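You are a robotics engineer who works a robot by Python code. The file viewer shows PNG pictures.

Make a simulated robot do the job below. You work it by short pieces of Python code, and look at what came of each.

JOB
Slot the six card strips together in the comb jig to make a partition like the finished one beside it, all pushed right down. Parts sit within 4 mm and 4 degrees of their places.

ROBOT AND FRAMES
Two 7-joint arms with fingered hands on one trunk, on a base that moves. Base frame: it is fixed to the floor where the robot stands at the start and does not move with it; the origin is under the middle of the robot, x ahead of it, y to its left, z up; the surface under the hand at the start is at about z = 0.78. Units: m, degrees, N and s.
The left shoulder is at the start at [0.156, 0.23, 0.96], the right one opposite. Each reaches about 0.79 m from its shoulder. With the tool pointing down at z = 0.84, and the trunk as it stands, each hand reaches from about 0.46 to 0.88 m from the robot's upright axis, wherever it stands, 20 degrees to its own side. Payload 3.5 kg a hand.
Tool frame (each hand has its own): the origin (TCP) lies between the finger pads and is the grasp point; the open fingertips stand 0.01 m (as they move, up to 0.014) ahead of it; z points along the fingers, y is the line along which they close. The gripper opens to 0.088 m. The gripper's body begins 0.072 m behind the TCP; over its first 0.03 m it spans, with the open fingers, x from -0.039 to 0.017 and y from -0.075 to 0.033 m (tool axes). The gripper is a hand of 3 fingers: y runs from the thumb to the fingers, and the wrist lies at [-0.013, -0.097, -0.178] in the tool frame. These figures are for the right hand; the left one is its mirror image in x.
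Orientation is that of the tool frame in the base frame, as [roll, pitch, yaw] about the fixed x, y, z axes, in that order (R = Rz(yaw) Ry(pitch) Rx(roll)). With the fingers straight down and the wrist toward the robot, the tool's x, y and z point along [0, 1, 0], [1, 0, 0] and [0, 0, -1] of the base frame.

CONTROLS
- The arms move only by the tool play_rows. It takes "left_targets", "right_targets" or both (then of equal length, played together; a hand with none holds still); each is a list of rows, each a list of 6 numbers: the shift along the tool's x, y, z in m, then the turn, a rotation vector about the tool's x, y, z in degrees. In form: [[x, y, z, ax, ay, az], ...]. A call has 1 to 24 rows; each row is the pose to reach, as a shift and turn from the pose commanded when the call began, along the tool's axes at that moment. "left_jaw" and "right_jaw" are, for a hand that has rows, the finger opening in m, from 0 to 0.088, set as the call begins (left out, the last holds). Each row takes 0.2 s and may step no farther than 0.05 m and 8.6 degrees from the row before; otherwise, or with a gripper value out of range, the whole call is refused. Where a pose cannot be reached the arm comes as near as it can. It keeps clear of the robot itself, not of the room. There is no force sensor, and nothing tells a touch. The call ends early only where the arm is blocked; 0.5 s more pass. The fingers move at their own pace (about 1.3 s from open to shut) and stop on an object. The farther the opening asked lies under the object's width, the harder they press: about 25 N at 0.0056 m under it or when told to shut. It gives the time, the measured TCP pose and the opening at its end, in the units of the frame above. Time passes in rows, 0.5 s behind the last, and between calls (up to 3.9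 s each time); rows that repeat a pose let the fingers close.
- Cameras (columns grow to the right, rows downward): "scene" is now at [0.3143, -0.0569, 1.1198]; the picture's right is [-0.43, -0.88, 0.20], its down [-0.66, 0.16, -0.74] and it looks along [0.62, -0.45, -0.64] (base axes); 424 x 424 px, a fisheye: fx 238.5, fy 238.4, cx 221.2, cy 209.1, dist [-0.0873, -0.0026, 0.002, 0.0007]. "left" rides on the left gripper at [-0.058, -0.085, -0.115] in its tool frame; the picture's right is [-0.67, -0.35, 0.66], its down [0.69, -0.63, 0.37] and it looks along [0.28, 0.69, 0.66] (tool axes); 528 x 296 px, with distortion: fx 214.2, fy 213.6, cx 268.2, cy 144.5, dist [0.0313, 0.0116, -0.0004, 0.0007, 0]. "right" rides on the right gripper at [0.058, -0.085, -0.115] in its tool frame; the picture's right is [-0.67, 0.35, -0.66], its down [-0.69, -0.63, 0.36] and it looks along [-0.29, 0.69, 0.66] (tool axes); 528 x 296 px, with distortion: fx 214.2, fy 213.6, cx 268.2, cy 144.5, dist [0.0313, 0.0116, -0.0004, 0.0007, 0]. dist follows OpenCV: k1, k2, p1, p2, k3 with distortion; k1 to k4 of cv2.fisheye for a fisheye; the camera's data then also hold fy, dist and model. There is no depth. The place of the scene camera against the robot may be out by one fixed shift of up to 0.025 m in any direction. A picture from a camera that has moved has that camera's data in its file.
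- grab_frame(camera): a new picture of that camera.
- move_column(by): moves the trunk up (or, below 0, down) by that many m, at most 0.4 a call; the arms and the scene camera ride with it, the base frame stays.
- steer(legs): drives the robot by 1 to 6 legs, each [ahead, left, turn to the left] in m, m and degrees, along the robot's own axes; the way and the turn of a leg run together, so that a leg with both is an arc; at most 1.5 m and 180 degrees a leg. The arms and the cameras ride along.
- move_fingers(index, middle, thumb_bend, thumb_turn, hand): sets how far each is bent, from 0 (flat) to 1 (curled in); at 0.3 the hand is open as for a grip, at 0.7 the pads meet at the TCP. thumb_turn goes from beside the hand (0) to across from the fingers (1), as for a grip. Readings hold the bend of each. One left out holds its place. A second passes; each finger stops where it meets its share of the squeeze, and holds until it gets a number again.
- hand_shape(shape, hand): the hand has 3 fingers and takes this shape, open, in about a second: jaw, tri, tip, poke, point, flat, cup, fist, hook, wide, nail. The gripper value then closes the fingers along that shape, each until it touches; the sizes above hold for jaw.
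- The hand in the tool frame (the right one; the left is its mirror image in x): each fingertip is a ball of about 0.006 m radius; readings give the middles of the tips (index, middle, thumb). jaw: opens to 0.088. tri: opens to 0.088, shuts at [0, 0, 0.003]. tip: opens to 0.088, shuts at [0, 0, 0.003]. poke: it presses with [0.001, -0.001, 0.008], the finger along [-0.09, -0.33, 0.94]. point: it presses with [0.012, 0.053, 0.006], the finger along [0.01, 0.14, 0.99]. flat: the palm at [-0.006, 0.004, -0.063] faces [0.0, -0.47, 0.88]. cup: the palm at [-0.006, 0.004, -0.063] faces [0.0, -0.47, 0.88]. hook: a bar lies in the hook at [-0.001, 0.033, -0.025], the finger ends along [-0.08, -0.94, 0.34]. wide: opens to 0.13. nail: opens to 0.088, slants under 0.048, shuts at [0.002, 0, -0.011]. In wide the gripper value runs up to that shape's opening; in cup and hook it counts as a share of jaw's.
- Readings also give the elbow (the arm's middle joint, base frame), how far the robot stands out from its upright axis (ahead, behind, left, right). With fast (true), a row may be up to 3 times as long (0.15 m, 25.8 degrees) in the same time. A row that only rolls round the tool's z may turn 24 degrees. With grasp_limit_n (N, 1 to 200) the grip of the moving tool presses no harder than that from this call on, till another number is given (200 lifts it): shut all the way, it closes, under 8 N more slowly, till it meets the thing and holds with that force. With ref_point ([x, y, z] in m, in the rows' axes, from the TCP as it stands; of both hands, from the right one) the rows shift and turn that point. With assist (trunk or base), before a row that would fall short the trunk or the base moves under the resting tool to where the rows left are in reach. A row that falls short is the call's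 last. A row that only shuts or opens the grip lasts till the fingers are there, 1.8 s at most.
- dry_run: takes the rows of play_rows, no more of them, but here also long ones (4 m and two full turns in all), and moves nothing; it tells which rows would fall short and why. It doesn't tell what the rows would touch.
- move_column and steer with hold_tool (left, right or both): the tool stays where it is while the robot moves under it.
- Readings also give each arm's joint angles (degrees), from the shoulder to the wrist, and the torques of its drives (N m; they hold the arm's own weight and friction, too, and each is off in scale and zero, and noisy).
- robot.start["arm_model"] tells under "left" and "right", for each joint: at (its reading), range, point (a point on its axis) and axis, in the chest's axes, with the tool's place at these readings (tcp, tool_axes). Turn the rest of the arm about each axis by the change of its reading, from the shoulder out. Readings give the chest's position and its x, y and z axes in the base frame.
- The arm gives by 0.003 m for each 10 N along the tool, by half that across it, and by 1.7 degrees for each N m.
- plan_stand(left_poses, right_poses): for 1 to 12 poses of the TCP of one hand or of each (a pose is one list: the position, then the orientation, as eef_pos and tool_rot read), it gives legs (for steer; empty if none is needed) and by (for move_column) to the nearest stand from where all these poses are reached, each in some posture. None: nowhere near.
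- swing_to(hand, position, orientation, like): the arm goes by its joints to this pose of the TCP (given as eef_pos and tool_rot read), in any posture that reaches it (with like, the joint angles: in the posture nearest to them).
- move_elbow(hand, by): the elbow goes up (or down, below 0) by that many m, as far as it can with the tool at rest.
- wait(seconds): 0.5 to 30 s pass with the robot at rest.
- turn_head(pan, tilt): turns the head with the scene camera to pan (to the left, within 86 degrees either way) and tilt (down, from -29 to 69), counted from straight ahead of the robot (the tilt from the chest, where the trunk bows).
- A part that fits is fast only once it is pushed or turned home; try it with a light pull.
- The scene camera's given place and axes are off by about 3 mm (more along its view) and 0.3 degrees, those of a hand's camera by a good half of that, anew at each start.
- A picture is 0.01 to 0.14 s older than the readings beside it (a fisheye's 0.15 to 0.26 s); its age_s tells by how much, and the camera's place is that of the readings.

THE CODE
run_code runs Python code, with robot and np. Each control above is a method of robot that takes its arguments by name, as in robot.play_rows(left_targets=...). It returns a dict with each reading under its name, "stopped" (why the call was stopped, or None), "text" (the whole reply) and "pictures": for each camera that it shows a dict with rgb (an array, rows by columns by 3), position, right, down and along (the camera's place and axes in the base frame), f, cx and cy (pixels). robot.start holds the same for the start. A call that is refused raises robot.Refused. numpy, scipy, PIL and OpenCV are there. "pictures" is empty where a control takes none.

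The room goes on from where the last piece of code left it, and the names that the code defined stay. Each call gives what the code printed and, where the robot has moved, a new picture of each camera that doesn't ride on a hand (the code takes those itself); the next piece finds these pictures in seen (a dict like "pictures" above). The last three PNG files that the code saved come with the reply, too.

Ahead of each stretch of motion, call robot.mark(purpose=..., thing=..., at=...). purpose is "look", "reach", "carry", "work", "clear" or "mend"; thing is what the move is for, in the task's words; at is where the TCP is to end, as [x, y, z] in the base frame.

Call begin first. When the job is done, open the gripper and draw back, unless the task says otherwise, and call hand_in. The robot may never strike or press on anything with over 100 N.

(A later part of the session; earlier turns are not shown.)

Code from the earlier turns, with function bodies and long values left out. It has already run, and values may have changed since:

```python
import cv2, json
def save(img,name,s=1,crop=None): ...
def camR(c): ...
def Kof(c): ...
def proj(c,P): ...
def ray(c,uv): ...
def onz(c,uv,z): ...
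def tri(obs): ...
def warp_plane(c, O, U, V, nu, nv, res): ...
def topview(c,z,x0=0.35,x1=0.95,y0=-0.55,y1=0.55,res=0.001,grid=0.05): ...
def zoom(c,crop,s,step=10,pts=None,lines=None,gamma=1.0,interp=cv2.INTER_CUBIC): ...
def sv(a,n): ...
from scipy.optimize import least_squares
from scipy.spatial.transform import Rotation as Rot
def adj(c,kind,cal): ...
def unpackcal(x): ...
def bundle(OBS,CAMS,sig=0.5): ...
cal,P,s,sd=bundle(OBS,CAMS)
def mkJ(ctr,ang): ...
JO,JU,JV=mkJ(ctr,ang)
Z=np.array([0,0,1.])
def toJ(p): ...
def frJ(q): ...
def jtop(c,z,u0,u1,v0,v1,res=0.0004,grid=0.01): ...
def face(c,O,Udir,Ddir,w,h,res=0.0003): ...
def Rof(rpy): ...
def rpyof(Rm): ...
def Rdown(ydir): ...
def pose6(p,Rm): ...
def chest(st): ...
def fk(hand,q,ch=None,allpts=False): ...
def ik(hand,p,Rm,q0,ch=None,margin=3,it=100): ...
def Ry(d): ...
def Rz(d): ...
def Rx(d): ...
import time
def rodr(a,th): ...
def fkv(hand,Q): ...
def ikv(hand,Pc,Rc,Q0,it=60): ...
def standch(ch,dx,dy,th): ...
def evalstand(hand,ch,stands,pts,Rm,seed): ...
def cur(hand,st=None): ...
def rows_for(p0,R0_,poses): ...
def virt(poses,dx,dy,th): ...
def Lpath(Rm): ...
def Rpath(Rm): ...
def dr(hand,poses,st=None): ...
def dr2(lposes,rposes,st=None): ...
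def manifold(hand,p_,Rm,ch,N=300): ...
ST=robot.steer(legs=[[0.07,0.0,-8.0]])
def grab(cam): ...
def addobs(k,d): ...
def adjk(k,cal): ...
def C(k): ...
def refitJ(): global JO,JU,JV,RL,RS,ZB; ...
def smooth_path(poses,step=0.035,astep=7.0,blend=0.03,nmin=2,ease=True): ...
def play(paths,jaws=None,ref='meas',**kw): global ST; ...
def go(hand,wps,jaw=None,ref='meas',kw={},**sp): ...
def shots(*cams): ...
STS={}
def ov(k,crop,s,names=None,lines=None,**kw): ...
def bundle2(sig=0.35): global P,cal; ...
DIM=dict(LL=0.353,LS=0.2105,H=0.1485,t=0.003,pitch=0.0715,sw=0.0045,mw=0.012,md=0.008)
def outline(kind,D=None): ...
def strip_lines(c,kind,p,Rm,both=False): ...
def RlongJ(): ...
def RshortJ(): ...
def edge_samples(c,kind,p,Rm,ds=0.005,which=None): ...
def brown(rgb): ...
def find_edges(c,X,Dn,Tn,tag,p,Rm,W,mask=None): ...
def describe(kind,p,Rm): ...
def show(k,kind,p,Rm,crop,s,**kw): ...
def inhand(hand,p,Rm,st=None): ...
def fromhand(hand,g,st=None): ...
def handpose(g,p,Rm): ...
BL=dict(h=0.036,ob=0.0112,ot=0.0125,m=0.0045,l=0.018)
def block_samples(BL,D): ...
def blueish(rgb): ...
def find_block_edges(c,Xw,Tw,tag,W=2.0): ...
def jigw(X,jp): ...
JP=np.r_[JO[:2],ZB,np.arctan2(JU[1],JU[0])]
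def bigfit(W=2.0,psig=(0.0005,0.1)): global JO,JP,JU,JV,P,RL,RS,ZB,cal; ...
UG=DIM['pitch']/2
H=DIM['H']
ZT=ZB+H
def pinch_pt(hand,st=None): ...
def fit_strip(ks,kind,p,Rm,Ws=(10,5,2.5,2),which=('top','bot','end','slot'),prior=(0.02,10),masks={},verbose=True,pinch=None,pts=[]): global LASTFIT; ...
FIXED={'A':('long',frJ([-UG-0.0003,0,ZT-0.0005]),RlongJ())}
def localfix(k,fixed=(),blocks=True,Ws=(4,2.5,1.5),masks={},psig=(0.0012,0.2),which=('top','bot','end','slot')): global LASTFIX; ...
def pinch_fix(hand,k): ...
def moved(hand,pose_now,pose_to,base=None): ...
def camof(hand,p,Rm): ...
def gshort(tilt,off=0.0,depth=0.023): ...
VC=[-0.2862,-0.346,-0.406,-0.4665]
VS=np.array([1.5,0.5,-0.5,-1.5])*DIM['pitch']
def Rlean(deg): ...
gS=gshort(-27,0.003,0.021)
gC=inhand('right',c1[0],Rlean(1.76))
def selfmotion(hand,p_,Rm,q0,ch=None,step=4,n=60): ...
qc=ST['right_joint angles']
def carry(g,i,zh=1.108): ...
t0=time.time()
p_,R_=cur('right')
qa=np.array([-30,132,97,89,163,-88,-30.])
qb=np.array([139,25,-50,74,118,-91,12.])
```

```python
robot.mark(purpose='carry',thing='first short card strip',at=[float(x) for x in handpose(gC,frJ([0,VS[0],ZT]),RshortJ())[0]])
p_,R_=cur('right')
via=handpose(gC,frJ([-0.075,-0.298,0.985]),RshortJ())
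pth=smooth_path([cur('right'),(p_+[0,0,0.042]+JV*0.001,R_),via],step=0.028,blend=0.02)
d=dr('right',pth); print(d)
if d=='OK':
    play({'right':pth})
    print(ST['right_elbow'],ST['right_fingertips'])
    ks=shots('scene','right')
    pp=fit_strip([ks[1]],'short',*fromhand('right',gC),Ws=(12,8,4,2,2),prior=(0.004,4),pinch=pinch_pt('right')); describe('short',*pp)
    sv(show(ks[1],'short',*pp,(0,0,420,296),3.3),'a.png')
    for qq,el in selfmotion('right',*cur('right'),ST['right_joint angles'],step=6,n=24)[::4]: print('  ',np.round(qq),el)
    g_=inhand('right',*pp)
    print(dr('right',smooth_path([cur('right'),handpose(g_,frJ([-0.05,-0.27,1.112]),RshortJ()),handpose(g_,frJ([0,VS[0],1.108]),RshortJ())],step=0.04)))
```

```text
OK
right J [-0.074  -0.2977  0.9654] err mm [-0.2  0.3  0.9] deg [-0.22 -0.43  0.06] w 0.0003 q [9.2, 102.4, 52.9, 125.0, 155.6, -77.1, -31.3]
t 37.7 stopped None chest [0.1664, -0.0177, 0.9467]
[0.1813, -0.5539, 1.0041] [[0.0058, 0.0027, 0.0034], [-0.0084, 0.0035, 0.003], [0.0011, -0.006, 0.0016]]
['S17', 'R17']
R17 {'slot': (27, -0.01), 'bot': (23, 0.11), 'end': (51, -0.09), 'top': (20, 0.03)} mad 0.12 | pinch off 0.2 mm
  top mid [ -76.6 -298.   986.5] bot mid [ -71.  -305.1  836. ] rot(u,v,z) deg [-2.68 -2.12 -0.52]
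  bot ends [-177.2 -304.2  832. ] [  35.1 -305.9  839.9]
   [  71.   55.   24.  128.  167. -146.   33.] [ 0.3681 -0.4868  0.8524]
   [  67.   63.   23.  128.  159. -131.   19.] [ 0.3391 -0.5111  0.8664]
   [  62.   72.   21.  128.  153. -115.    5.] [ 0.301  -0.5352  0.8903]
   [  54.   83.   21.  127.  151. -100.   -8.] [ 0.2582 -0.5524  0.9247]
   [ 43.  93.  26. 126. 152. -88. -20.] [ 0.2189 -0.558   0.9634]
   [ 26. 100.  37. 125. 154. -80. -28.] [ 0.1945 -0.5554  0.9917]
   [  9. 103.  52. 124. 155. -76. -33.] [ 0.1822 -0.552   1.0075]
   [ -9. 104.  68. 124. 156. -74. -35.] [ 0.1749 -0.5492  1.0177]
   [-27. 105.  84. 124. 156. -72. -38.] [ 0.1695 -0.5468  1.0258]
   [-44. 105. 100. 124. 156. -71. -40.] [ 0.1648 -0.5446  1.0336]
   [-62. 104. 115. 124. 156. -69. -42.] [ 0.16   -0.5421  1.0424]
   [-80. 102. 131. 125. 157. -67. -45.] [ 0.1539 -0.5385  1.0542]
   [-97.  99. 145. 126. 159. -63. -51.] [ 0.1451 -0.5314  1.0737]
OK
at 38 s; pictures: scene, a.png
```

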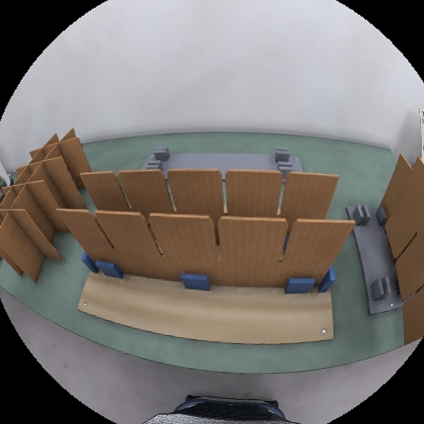

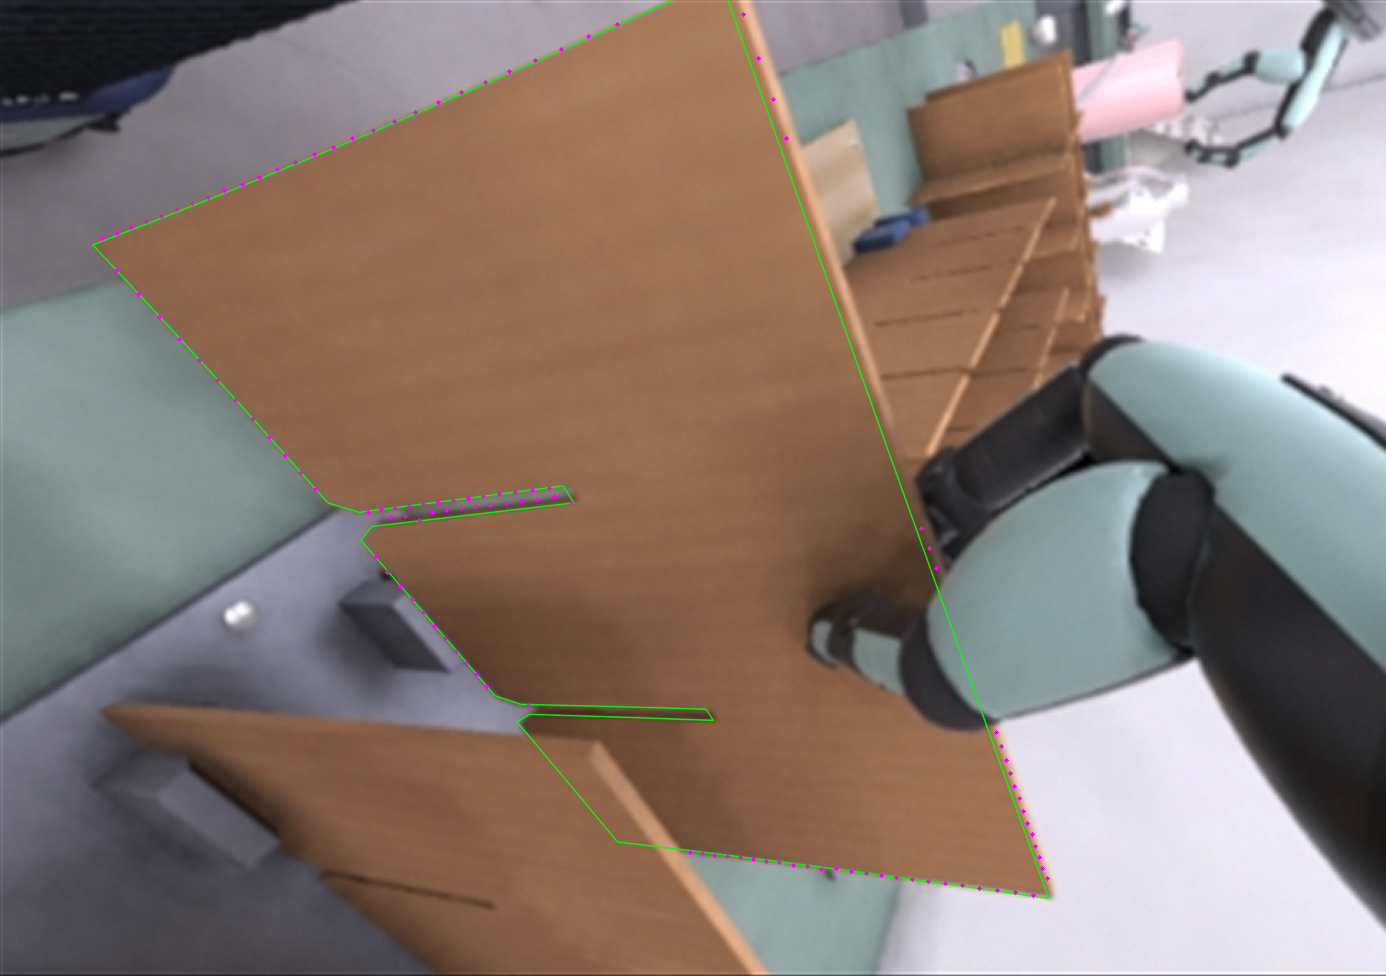

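```python
gC=g_
def cpath(g,i,ub=-0.05,vb=-0.27,zh=1.106,step=0.038):
    return smooth_path([cur('right'),handpose(g,frJ([ub,vb,zh+0.008]),RshortJ()),handpose(g,frJ([-0.01,VS[i]-0.07,zh+0.006]),RshortJ()),handpose(g,frJ([0,VS[i],zh]),RshortJ())],step=step,blend=0.035)
res_=[]
for ub,vb in ((-0.05,-0.27),(-0.04,-0.26),(-0.06,-0.27),(-0.03,-0.25),(-0.05,-0.25)):
    pth=cpath(gC,0,ub,vb)+[handpose(gC,frJ([0,VS[0],z]),RshortJ()) for z in (1.05,1.0,0.96,ZT-0.006)]
    res_.append(dr('right',pth)); print(ub,vb,len(pth),res_[-1][:150])
if all(x=='OK' for x in res_[:3]):
    play({'right':cpath(gC,0,-0.045,-0.265)})
    print(ST['right_elbow'],ST['right_fingertips'])
    ks=shots('scene','right')
    pp=fit_strip([ks[1]],'short',*fromhand('right',gC),Ws=(8,4,2,2),prior=(0.004,4),pinch=pinch_pt('right')); describe('short',*pp)
    def both(k,pp,crop,s):
        c=C(k); ln=strip_lines(c,'short',*pp)
        for n in FIXED: ln+=strip_lines(c,*FIXED[n])
        return zoom(c,crop,s,step=0,lines=ln)
    sv(both(ks[1],pp,(0,0,420,296),3.3),'a.png'); sv(both(ks[0],pp,(0,0,400,330),3.3),'b.png')
```

```text
-0.05 -0.27 19 OK
-0.04 -0.26 19 OK
-0.06 -0.27 19 OK
-0.03 -0.25 19 OK
-0.05 -0.25 19 OK
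right J [0.0046 0.1082 1.0866] err mm [ 2.7 -1.1  1.7] deg [0.21 0.28 0.14] w 0.0003 q [133.7, 22.8, -42.0, 76.2, 113.9, -94.9, 14.4]
t 42.9 stopped None chest [0.1665, -0.017, 0.9506]
[0.4753, -0.2387, 1.0708] [[0.0061, 0.0017, 0.0031], [-0.0087, 0.0044, 0.0034], [0.0, -0.0059, 0.002]]
['S18', 'R18']
R18 {'slot': (25, 0.07), 'bot': (25, 0.13), 'end': (56, -0.07), 'top': (28, 0.01)} mad 0.15 | pinch off 0.1 mm
  top mid [   3.1  108.  1107. ] bot mid [ -1.1 100.2 956.5] rot(u,v,z) deg [-2.95  1.68  2.52]
  bot ends [-107.3   95.6  959.8] [105.  104.8 953.3]
at 43 s; pictures: scene, a.png, b.png
```

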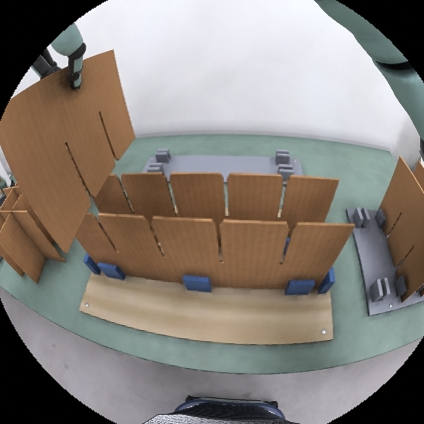

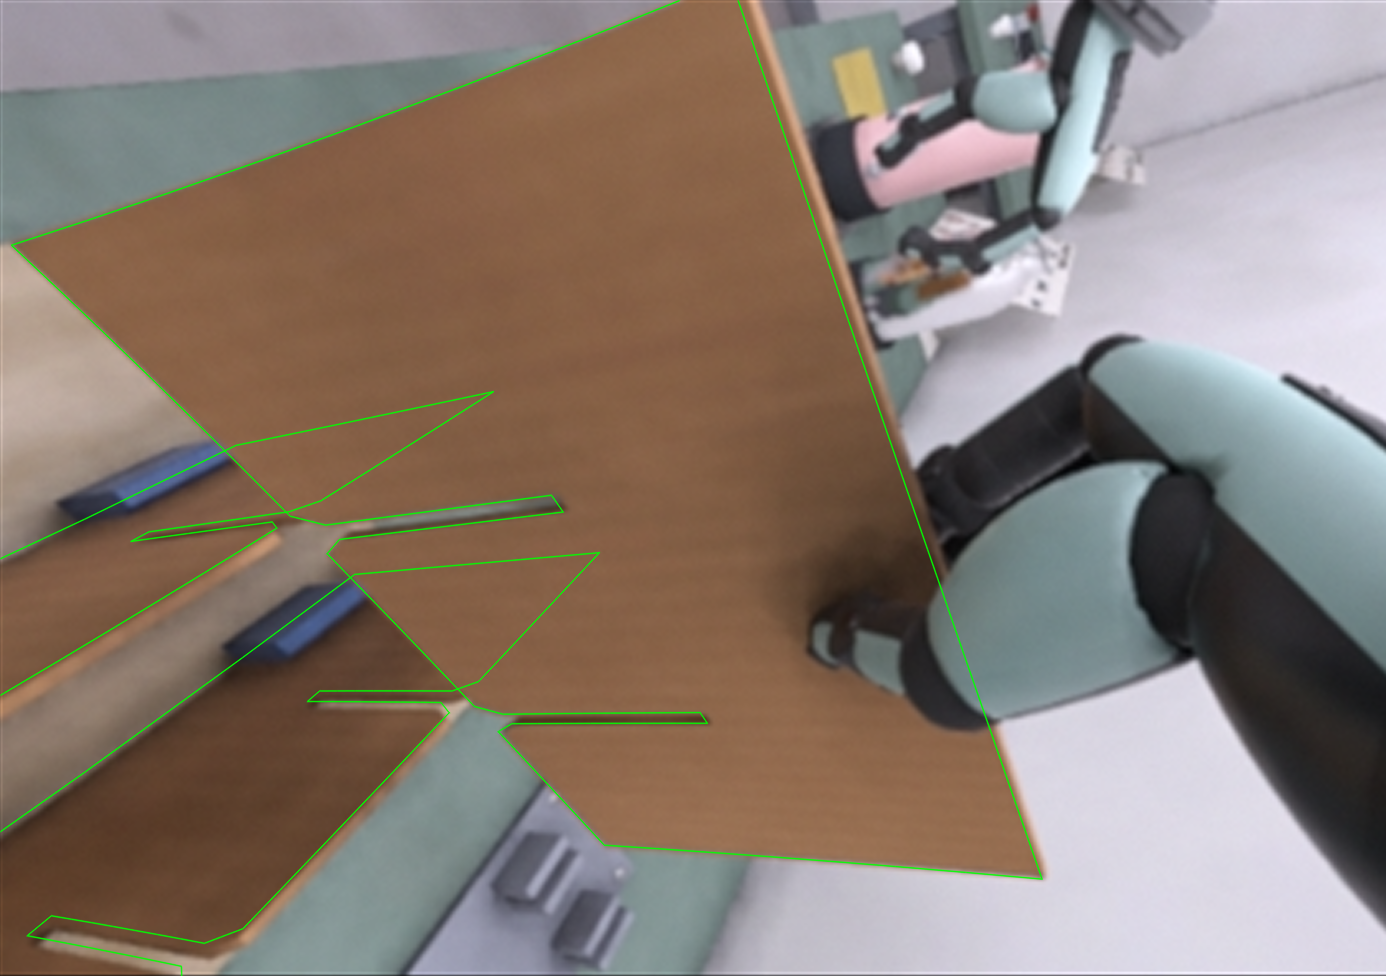

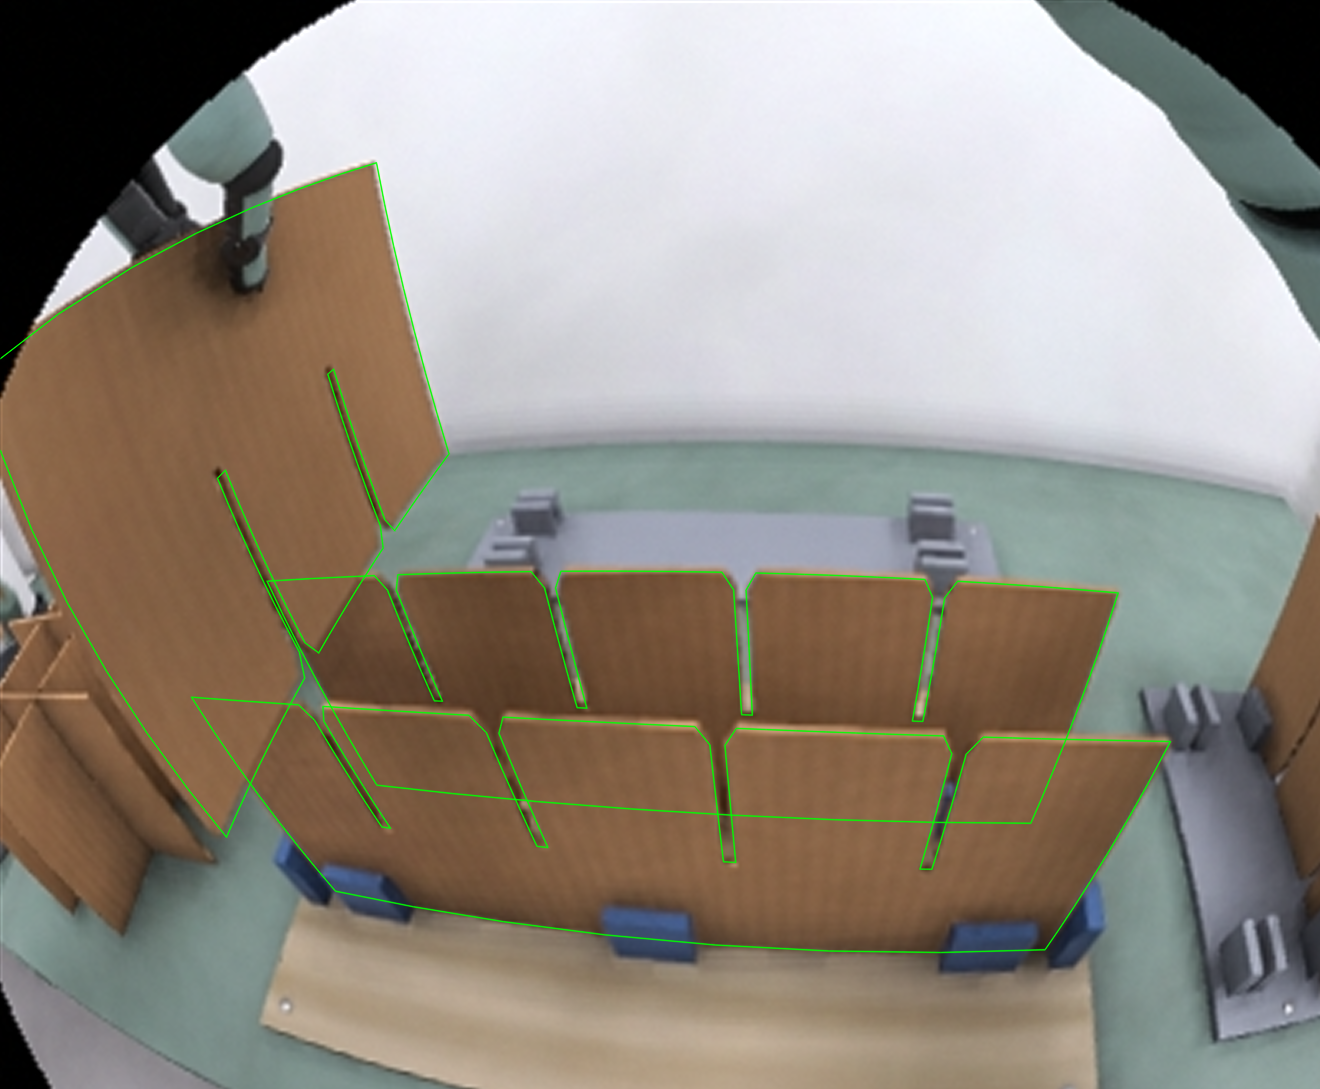

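```python
HELD=[None]
def occluded(c,Xw,skip,margin=0.003):
    occ=np.zeros(len(Xw),bool); o=c['position']
    for kind,p_,Rm in list(FIXED.values())+([HELD[0]] if HELD[0] else []):
        if skip is not None and np.linalg.norm(p_-skip[0])<0.02 and abs(Rm[:,1]@skip[1][:,1])>0.9: continue
        a=(o-p_)@Rm; b=(Xw-p_)@Rm; t_=a[1]/(a[1]-b[:,1]+1e-12); x=a+t_[:,None]*(b-a); L_=DIM['LL'] if kind=='long' else DIM['LS']
        occ|=(t_>0)&(t_<1.01)&(np.abs(x[:,0])<L_/2+margin)&(x[:,2]<margin)&(x[:,2]>-DIM['H']-margin)
    return occ
_fe=find_edges; _fb=find_block_edges
def find_edges(c,X,Dn,Tn,tag,p,Rm,W,mask=None):
    occ=occluded(c,p+X@Rm.T,(p,Rm)); return [f for f in _fe(c,X,Dn,Tn,tag,p,Rm,W,mask) if not occ[f[0]]]
def find_block_edges(c,Xw,Tw,tag,W=2.0):
    occ=occluded(c,Xw,None,0.0); return [f for f in _fb(c,Xw,Tw,tag,W) if not occ[f[0]]]
HELD[0]=('short',)+pp
localfix('S18',fixed=['A','B'],psig=(0.003,0.2))
localfix('R18',fixed=['A','B'],psig=(0.003,0.3),Ws=(7,4,2.5,1.5)); fx=LASTFIX.copy()
pr=fit_strip(['R18'],'short',*pp,Ws=(6,4,2,2),prior=(0.004,4),pinch=pinch_fix('right','R18')); describe('short',*pr)
ps=fit_strip(['S18'],'short',*pp,Ws=(4,2,2),prior=(0.004,4)); describe('short',*ps)
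pj=fit_strip(['S18','R18'],'short',*pr,Ws=(4,2,2),prior=(0.004,4)); describe('short',*pj)
a=both('R18',pr,(0,50,240,296),5.5)
for q in fx: cv2.circle(a,(int(q[0]*5.5),int((q[1]-50)*5.5)),2,(255,0,255),-1)
sv(a,'a.png'); sv(both('S18',pr,(40,130,200,270),8),'b.png')
```

```text
S18 {'blocks': 22, 'A': 136, 'B': 115} fix mm [-1.9  2.   1.6] deg [-0.21 -0.32 -0.13] mad 0.29
R18 {'blocks': 12, 'A': 15, 'B': 38} fix mm [-0.1  1.6 10.8] deg [-0.09  0.69 -0.01] mad 0.1
R18 {'slot': (25, 0.07), 'bot': (25, 0.14), 'end': (56, -0.07), 'top': (28, 0.01)} mad 0.15 | pinch off 0.1 mm
  top mid [   2.5  109.5 1116.5] bot mid [ -3.6 101.4 966.1] rot(u,v,z) deg [-3.03  2.38  2.52]
  bot ends [-109.7   96.8  970.6] [102.4 105.9 961.6]
S18 {'slot': (1, 1.97), 'bot': (21, 0.01), 'end': (37, 0.0), 'top': (22, 0.02)} mad 0.06 | 
  top mid [   1.3  111.1 1110.3] bot mid [ -2.8 102.2 959.8] rot(u,v,z) deg [-3.38  1.59  2.16]
  bot ends [-108.9   98.3  962.9] [103.4 106.1 956.8]
S18 {'bot': (1, -1.68), 'end': (35, 0.22)} mad 0.59 | R18 {'slot': (24, 0.03), 'bot': (25, 0.12), 'end': (56, -0.13), 'top': (29, 0.0)} mad 0.16 | 
  top mid [   2.4  109.6 1116.5] bot mid [ -3.6 101.4 966.1] rot(u,v,z) deg [-3.06  2.38  2.53]
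  bot ends [-109.7   96.8  970.6] [102.4 106.  961.5]
at 43 s; pictures: a.png, b.png
```

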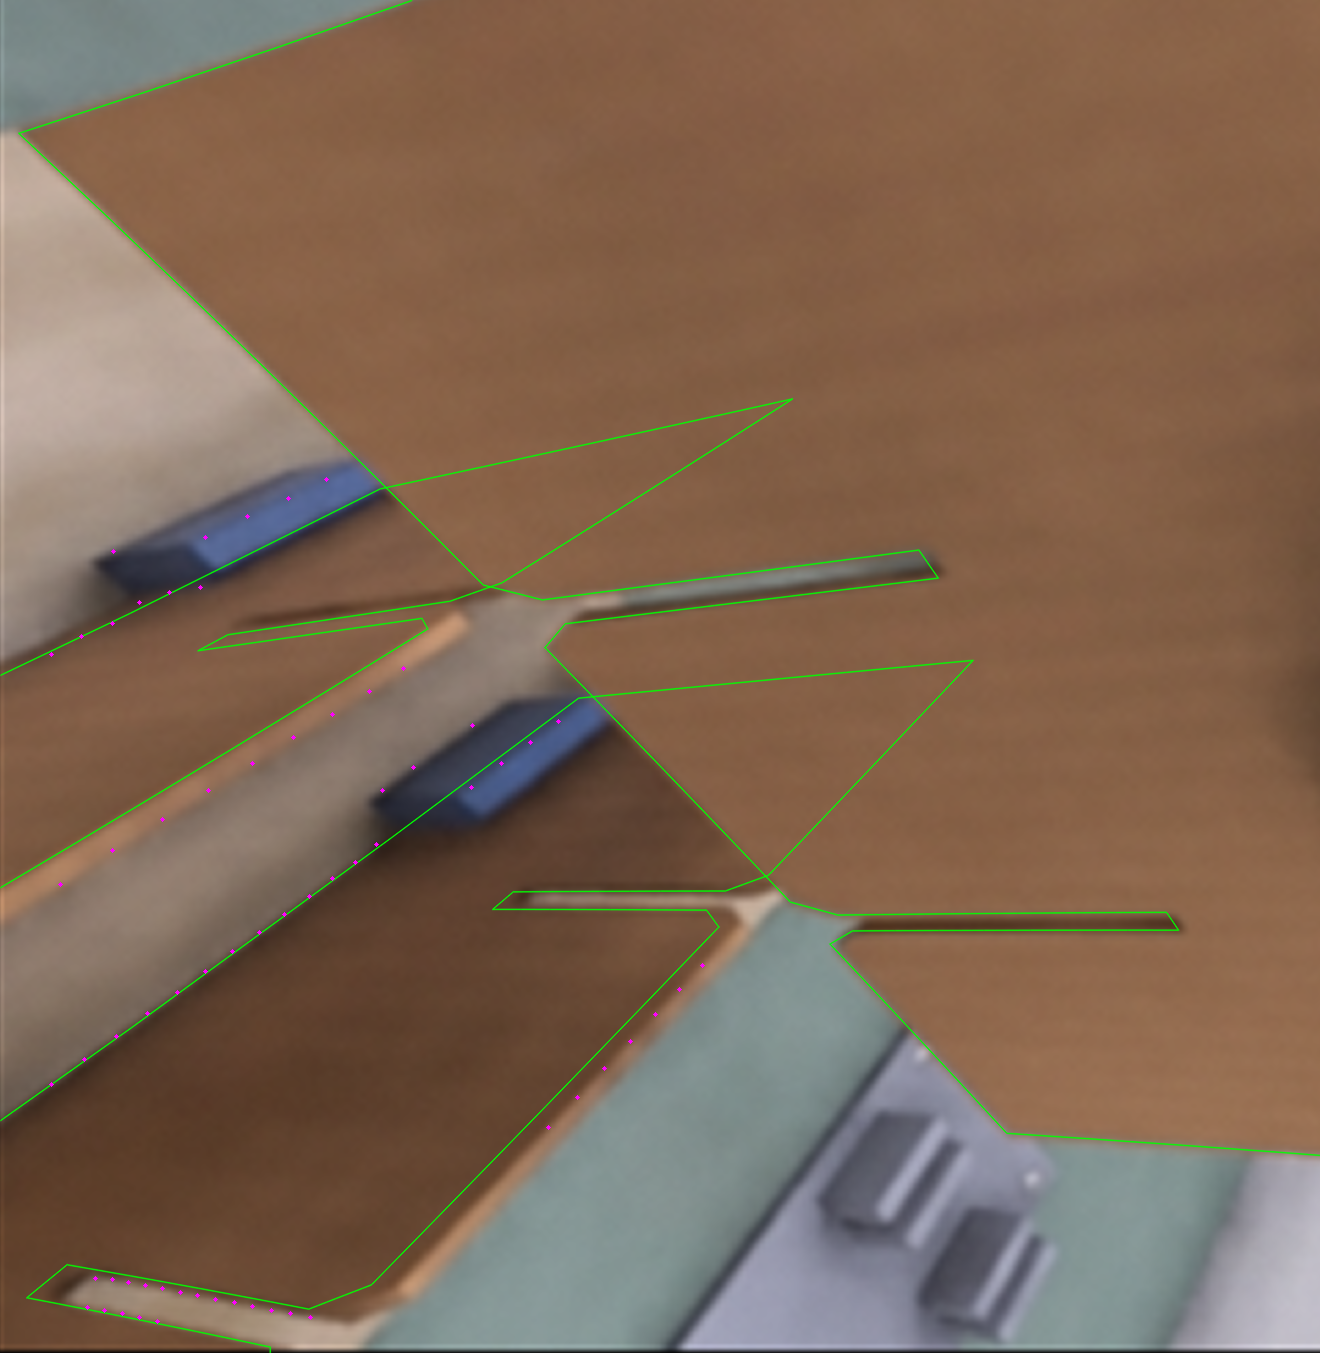

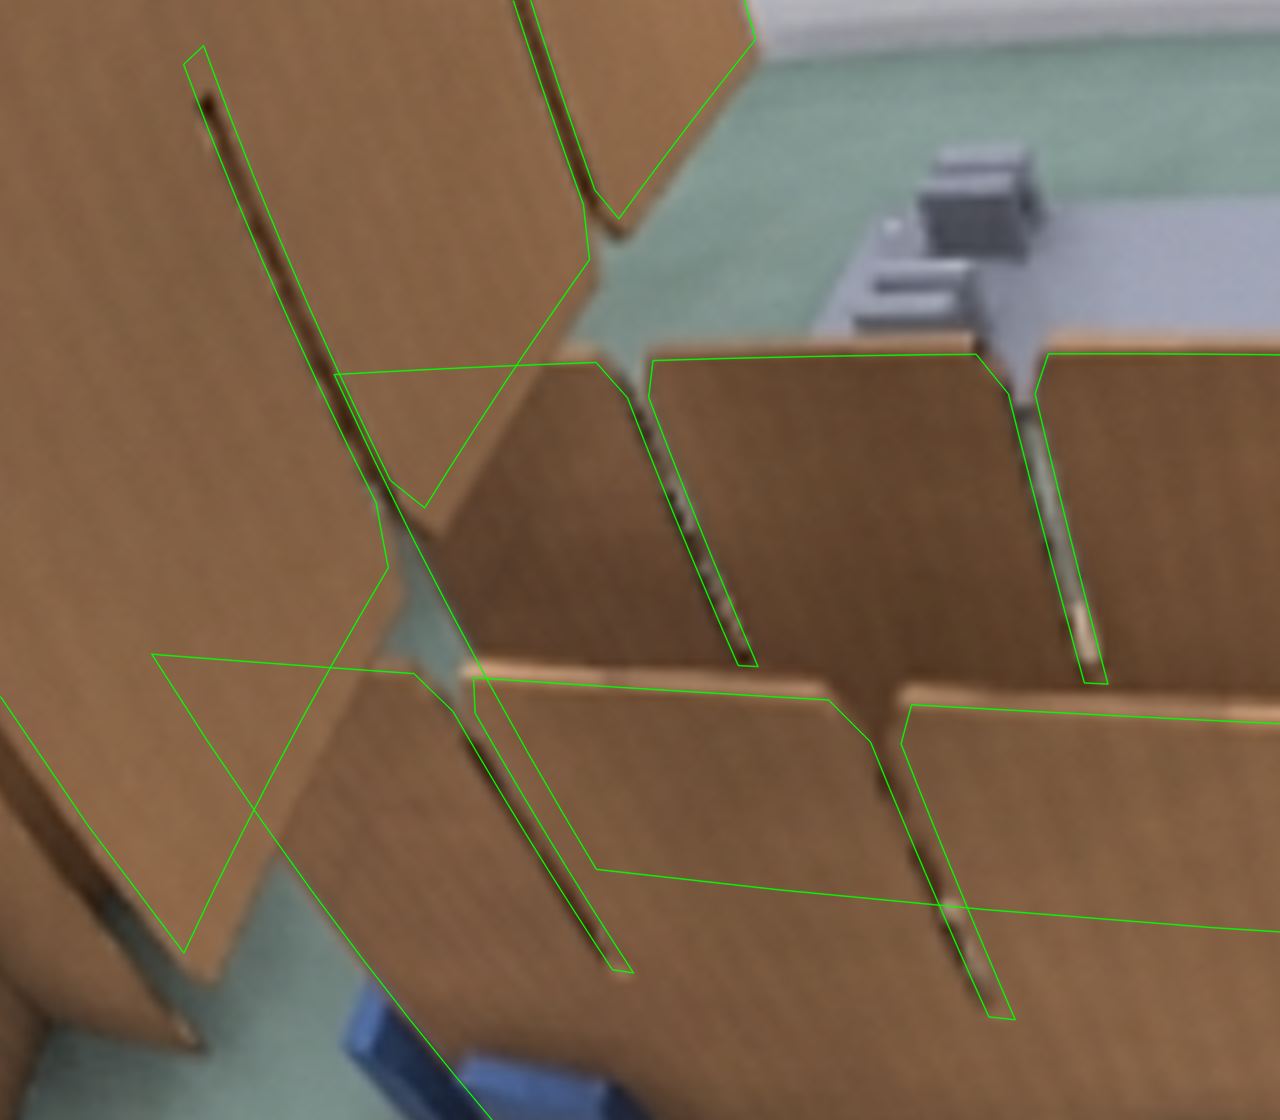

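```python
def jointfit(ks,pose,pts=[],fixed=None,Ws=(5,3,2,1.5),hand='right',kind='short',shared=(0.002,0.15),own=(0.001,0.2),use_pinch=True,reset=True,prior=(0.005,4),heldmask={},fixmask={}):
    p,Rm=pose; p0,R0_=pose; fixed=list(FIXED) if fixed is None else fixed; nk=len(ks)
    if reset:
        for k in ks: cal['pic'][k]=np.zeros(6)
    x=np.r_[np.zeros(6),np.concatenate([cal['pic'][k] for k in ks])]
    hk=[k for k in ks if k[0]==hand[0].upper()]
    for W in Ws:
        HELD[0]=(kind,p,Rm); data=[]
        for k in ks:
            c=C(k); Xb,Tb,tb=block_samples(BL,DIM); Xw=jigw(Xb,JP); f=find_block_edges(c,Xw,Tb@Rz(np.degrees(JP[3])).T,tb,min(W,2.5))
            if f: data.append((k,'blk',Xw[[a[0] for a in f]],np.array([a[1] for a in f]),np.array([a[2] for a in f]),0,0.8))
            for n in fixed+['held']:
                kd,p_,R_=HELD[0] if n=='held' else FIXED[n]
                X,Dn,Tn,tag=edge_samples(c,kd,p_,R_,which=('top','bot','end','slot')); f=find_edges(c,X,Dn,Tn,tag,p_,R_,W,(heldmask if n=='held' else fixmask).get(k))
                if f:
                    Xi=X[[a[0] for a in f]]; data.append((k,n,Xi if n=='held' else p_+Xi@R_.T,np.array([a[1] for a in f]),np.array([a[2] for a in f]),0 if k[0]=='S' else 0.2,0.6 if n=='held' else 0.9))
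        def res(y,parts=False):
            pp_=p+y[:3]; RR=Rot.from_rotvec(y[3:6]).as_matrix()@Rm; E=y[6:].reshape(nk,6); cc=dict(cal); cc['pic']=dict(zip(ks,E)); cs={k:adjk(k,cc) for k in ks}; out={}
            for k,n,X,q,n_,b,sg in data: out[k+n]=(((proj(cs[k],pp_+X@RR.T if n=='held' else X)-q)*n_).sum(1)+b)/sg
            for i,(k,X,uv,*h) in enumerate(pts): out['pt%d'%i]=(proj(cs[k],pp_+RR@np.array(X) if h else X)[0]-uv)/0.35
            m=E.mean(0); out['sh']=np.r_[m[:3]/shared[0],m[3:]/np.radians(shared[1])]; out['own']=((E-m)/np.r_[[own[0]]*3,[np.radians(own[1])]*3]).ravel()
            out['pr']=np.r_[(pp_-p0)/prior[0],Rot.from_matrix(RR@R0_.T).as_rotvec()/np.radians(prior[1])]
            if use_pinch and hk:
                e=cc['pic'][hk[0]]; c0=cs[hk[0]]['position']-e[:3]; Xp=c0+e[:3]+Rot.from_rotvec(e[3:]).as_matrix()@(pinch_pt(hand,STS[hk[0]])-c0)
                out['pinch']=np.array([((Xp-pp_)@RR[:,1])/0.0007])
            return out if parts else np.concatenate(list(out.values()))
        def res_rob(y):
            o=res(y,True); fs=max(1,W/2)
            return np.concatenate([v if (n in('sh','own','pr','pinch') or n.startswith('pt')) else np.sign(v)*fs*np.sqrt(np.log1p((v/fs)**2)) for n,v in o.items()])
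        x[:6]=0
        s=least_squares(res_rob,x,x_scale=1e-3,max_nfev=25); x=s.x; pr_=res(x,True)
        p=p+x[:3]; Rm=Rot.from_rotvec(x[3:6]).as_matrix()@Rm
        for k,e in zip(ks,x[6:].reshape(nk,6)): cal['pic'][k]=e.copy()
    HELD[0]=(kind,p,Rm); B=np.array([JU,JV,Z])
    print({n:(len(v),round(float(np.median(np.abs(v))),2)) for n,v in pr_.items()})
    for k in ks: print('  ',k,'fix mm',np.round(B@cal['pic'][k][:3]*1000,1),'deg',np.round(np.degrees(B@cal['pic'][k][3:]),2))
    describe(kind,p,Rm)
    if kind=='short': print('  mouths',[np.round(toJ(p+Rm@[s_*UG,0,-H])*1000,1) for s_ in (-1,1)])
    return p,Rm
zt=ZT-0.001
pts=[('R18',frJ([-UG,0.102,zt]),(84.2,162.7)),('R18',frJ([UG,0.102,zt]),(135.8,218.2)),('R18',frJ([UG,0.042,zt]),(74.2,285.1)),('R18',P['LRl'],(167.5,241.6))]
pj=jointfit(['S18','R18'],pp,pts)
sv(both('R18',pj,(0,50,240,296),5.5),'a.png'); sv(both('S18',pj,(40,130,200,270),8),'b.png')
pj2=jointfit(['S18','R18'],pp)
pj=jointfit(['S18','R18'],pp,pts)
```

```text
{'S18blk': (22, 0.63), 'S18A': (138, 0.2), 'S18B': (125, 0.45), 'S18held': (81, 0.23), 'R18blk': (11, 0.22), 'R18A': (16, 0.97), 'R18B': (43, 0.13), 'R18held': (134, 0.25), 'pt0': (2, 1.44), 'pt1': (2, 0.7), 'pt2': (2, 1.59), 'pt3': (2, 0.68), 'sh': (6, 0.33), 'own': (12, 0.44), 'pr': (6, 0.09), 'pinch': (1, 0.09)}
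   S18 fix mm [0.5 1.1 0.9] deg [-0.15  0.02 -0.04]
   R18 fix mm [-0.2  0.1  1.5] deg [0.21 0.23 0.15]
  top mid [   2.4  108.6 1108.6] bot mid [ -2.4 101.2 958. ] rot(u,v,z) deg [-2.76  1.88  2.65]
  bot ends [-108.5   96.4  961.6] [103.7 106.  954.4]
  mouths [array([-38.3,  99.6, 959.3]), array([ 33.5, 102.8, 956.8])]
{'S18blk': (22, 0.7), 'S18A': (137, 0.28), 'S18B': (115, 0.3), 'S18held': (81, 0.2), 'R18blk': (12, 0.25), 'R18A': (15, 1.3), 'R18B': (43, 0.11), 'R18held': (131, 0.26), 'sh': (6, 0.57), 'own': (12, 0.26), 'pr': (6, 0.12), 'pinch': (1, 0.07)}
   S18 fix mm [-0.7  1.4  1.6] deg [-0.16 -0.11 -0.07]
   R18 fix mm [-1.1  1.8  3.2] deg [-0.07  0.21 -0.05]
  top mid [   1.9  109.8 1109.8] bot mid [ -2.8 101.7 959.3] rot(u,v,z) deg [-3.04  1.87  2.45]
  bot ends [-108.9   97.2  962.9] [103.3 106.1 955.7]
  mouths [array([-38.8, 100.2, 960.5]), array([ 33.1, 103.2, 958.1])]
{'S18blk': (22, 0.63), 'S18A': (138, 0.2), 'S18B': (125, 0.45), 'S18held': (81, 0.23), 'R18blk': (11, 0.22), 'R18A': (16, 0.97), 'R18B': (43, 0.13), 'R18held': (134, 0.25), 'pt0': (2, 1.44), 'pt1': (2, 0.7), 'pt2': (2, 1.59), 'pt3': (2, 0.68), 'sh': (6, 0.33), 'own': (12, 0.44), 'pr': (6, 0.09), 'pinch': (1, 0.09)}
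   S18 fix mm [0.5 1.1 0.9] deg [-0.15  0.02 -0.04]
   R18 fix mm [-0.2  0.1  1.5] deg [0.21 0.23 0.15]
  top mid [   2.4  108.6 1108.6] bot mid [ -2.4 101.2 958. ] rot(u,v,z) deg [-2.76  1.88  2.65]
  bot ends [-108.5   96.4  961.6] [103.7 106.  954.4]
  mouths [array([-38.3,  99.6, 959.3]), array([ 33.5, 102.8, 956.8])]
at 43 s; pictures: a.png, b.png
```

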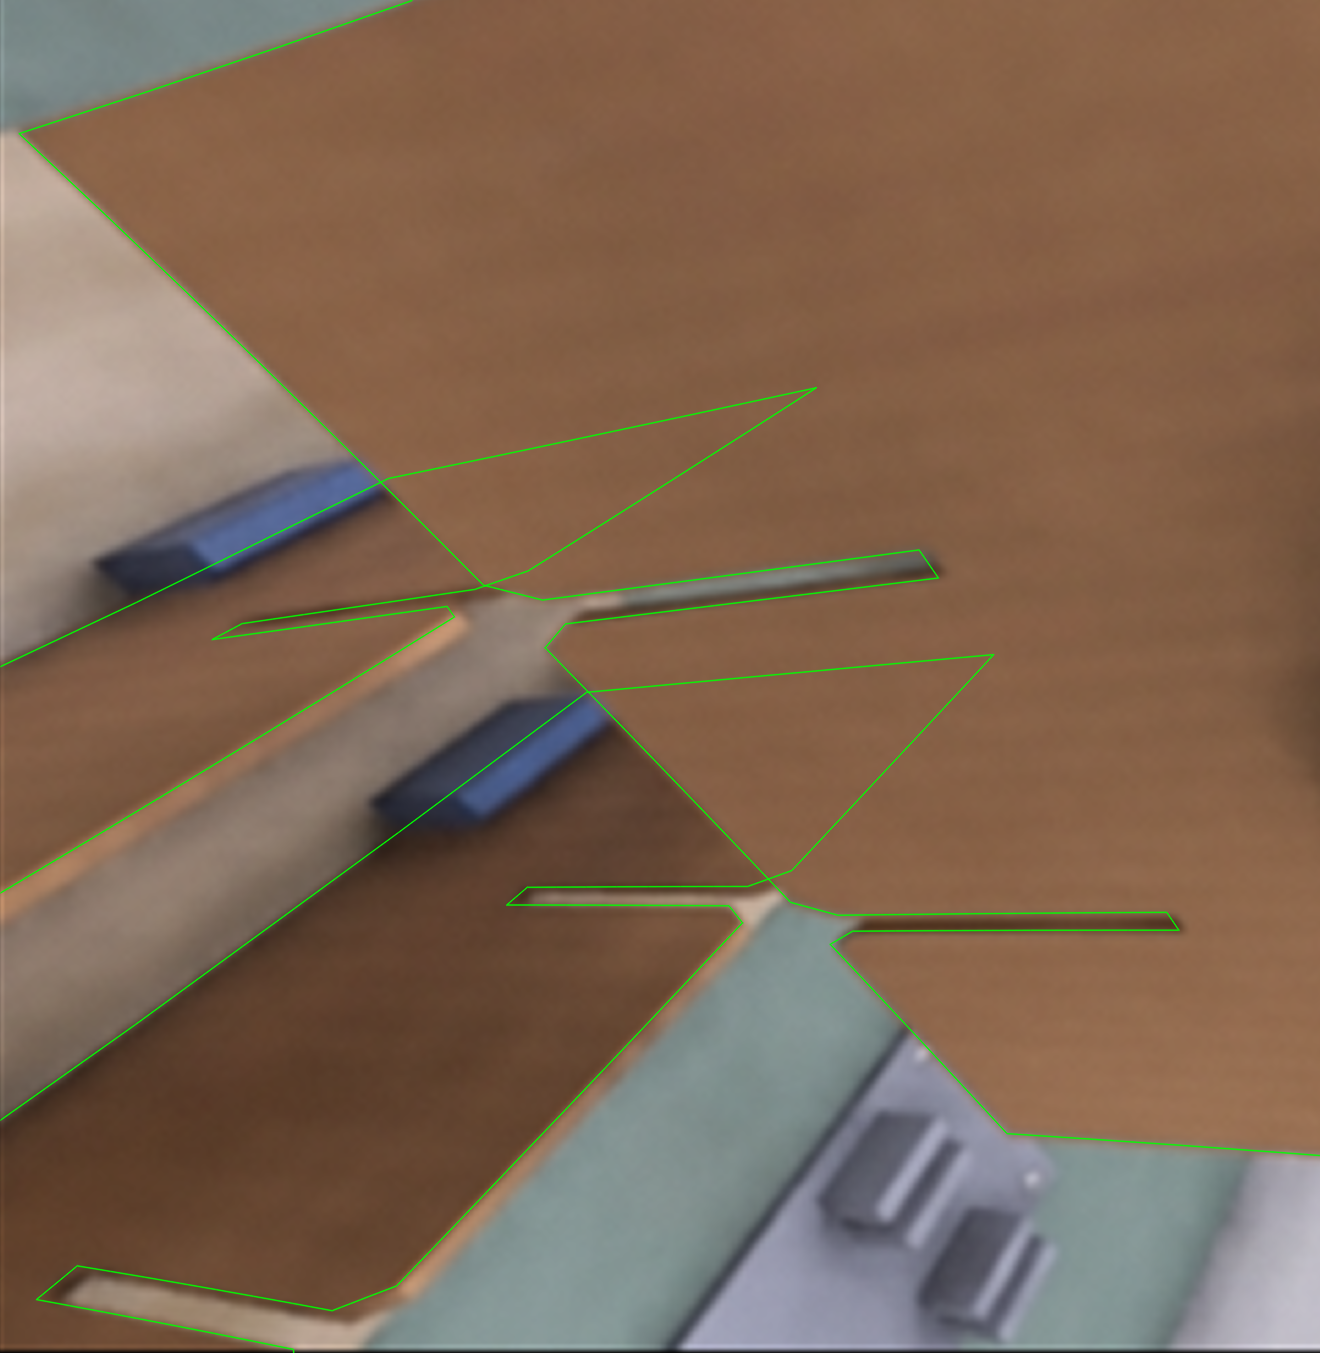

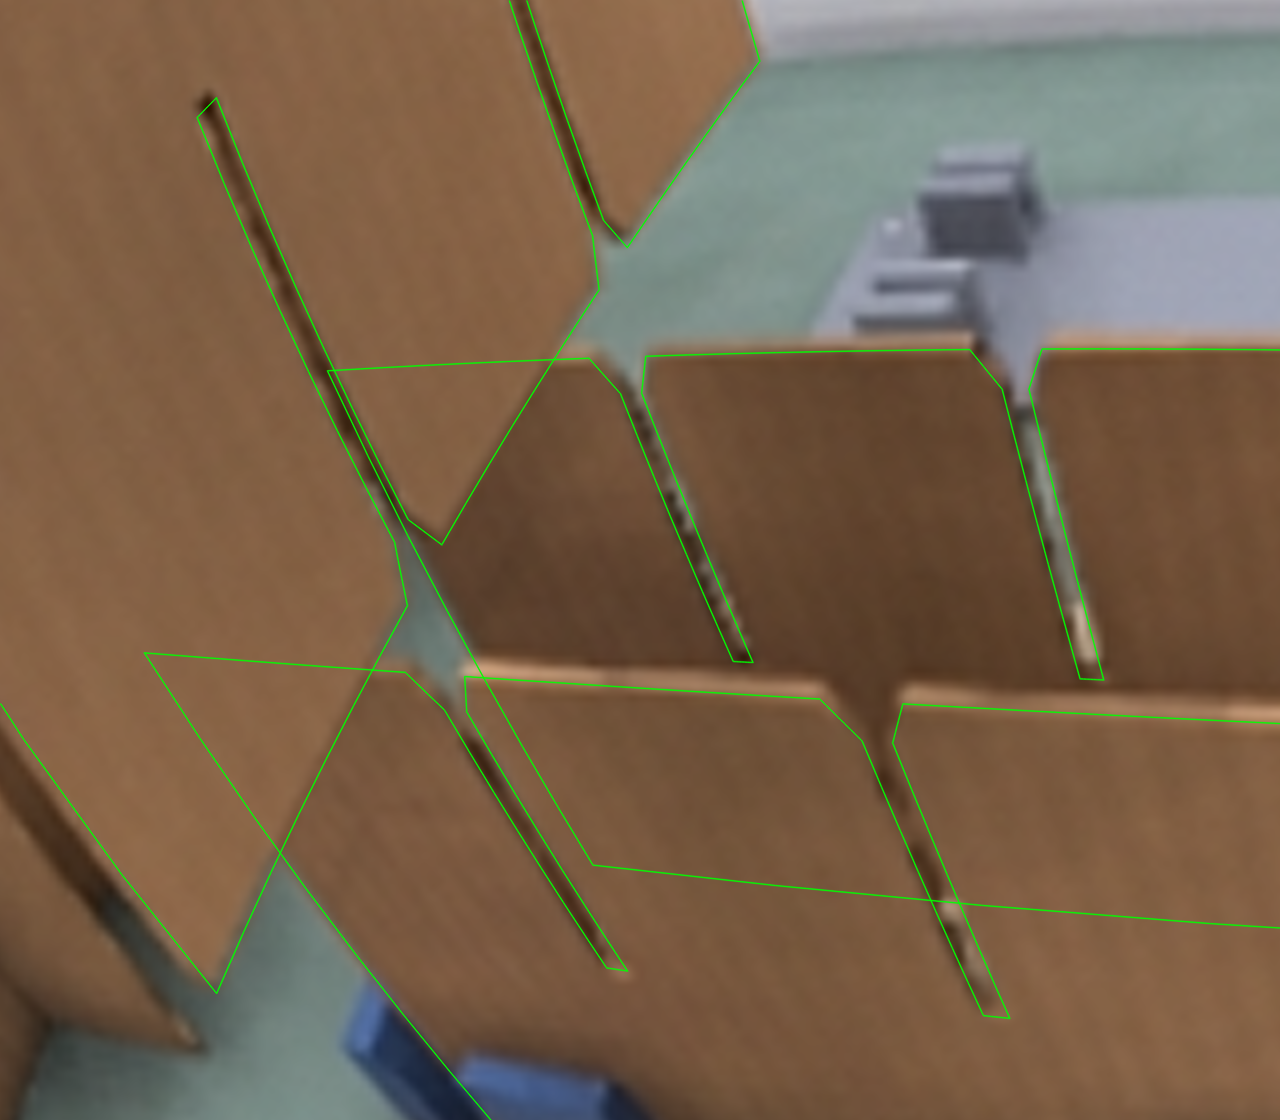

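```python
def align(pose,i,zb,**sp):
    tg=moved('right',pose,(frJ([0,VS[i],zb+H]),RshortJ()))
    pth=smooth_path([cur('right'),tg],**{**dict(step=0.008,astep=1.6,ease=False),**sp})
    d=dr('right',pth)
    if d!='OK': print(d); return None
    play({'right':pth}); print(ST['right_fingertips'],ST['right_joint torques'])
    return frJ([0,VS[i],zb+H]),RshortJ()
def check(pose,crop=(0,50,240,296),scrop=(40,130,200,270),**kw):
    ks=shots('scene','right'); HELD[0]=None
    pp_=fit_strip([ks[1]],'short',*pose,Ws=(10,6,3),prior=(0.004,4),pinch=pinch_pt('right'),verbose=False)
    pj_=jointfit(ks,pp_,**kw)
    sv(both(ks[1],pj_,crop,1300/(crop[2]-crop[0])),'a.png'); sv(both(ks[0],pj_,scrop,1200/(scrop[2]-scrop[0])),'b.png')
    return pj_
ex=align(pj,0,ZT+0.005)
pj=check(ex)
```

```text
right J [-0.0012  0.109   1.0727] err mm [-4.1  0.5 -0. ] deg [-0.06  0.26 -0.14] w 0.0003 q [130.8, 24.5, -43.1, 83.7, 107.4, -91.1, 19.6]
t 43.9 stopped None chest [0.1665, -0.0172, 0.9506]
[[0.0061, 0.0017, 0.0031], [-0.0078, 0.0043, 0.0033], [0.0, -0.0059, 0.002]] [11.91, 4.37, 5.0, -0.9, -0.18, 0.32, -0.06]
['S19', 'R19']
{'S19blk': (19, 0.52), 'S19A': (131, 0.27), 'S19B': (115, 0.31), 'S19held': (84, 0.27), 'R19blk': (11, 0.32), 'R19A': (9, 0.33), 'R19B': (22, 0.61), 'R19held': (126, 0.25), 'sh': (6, 0.54), 'own': (12, 0.59), 'pr': (6, 0.07), 'pinch': (1, 0.4)}
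   S19 fix mm [-0.8  1.7  1.8] deg [-0.25 -0.12 -0.05]
   R19 fix mm [-0.   0.7  3.6] deg [-0.05  0.17  0.19]
  top mid [  -1.8  109.1 1096.3] bot mid [ -3.3 105.1 945.6] rot(u,v,z) deg [-1.52  0.58  2.17]
  bot ends [-109.4  101.1  946.8] [102.9 109.1 944.5]
  mouths [array([-39.2, 103.7, 946. ]), array([ 32.7, 106.4, 945.2])]
at 44 s; pictures: scene, a.png, b.png
```

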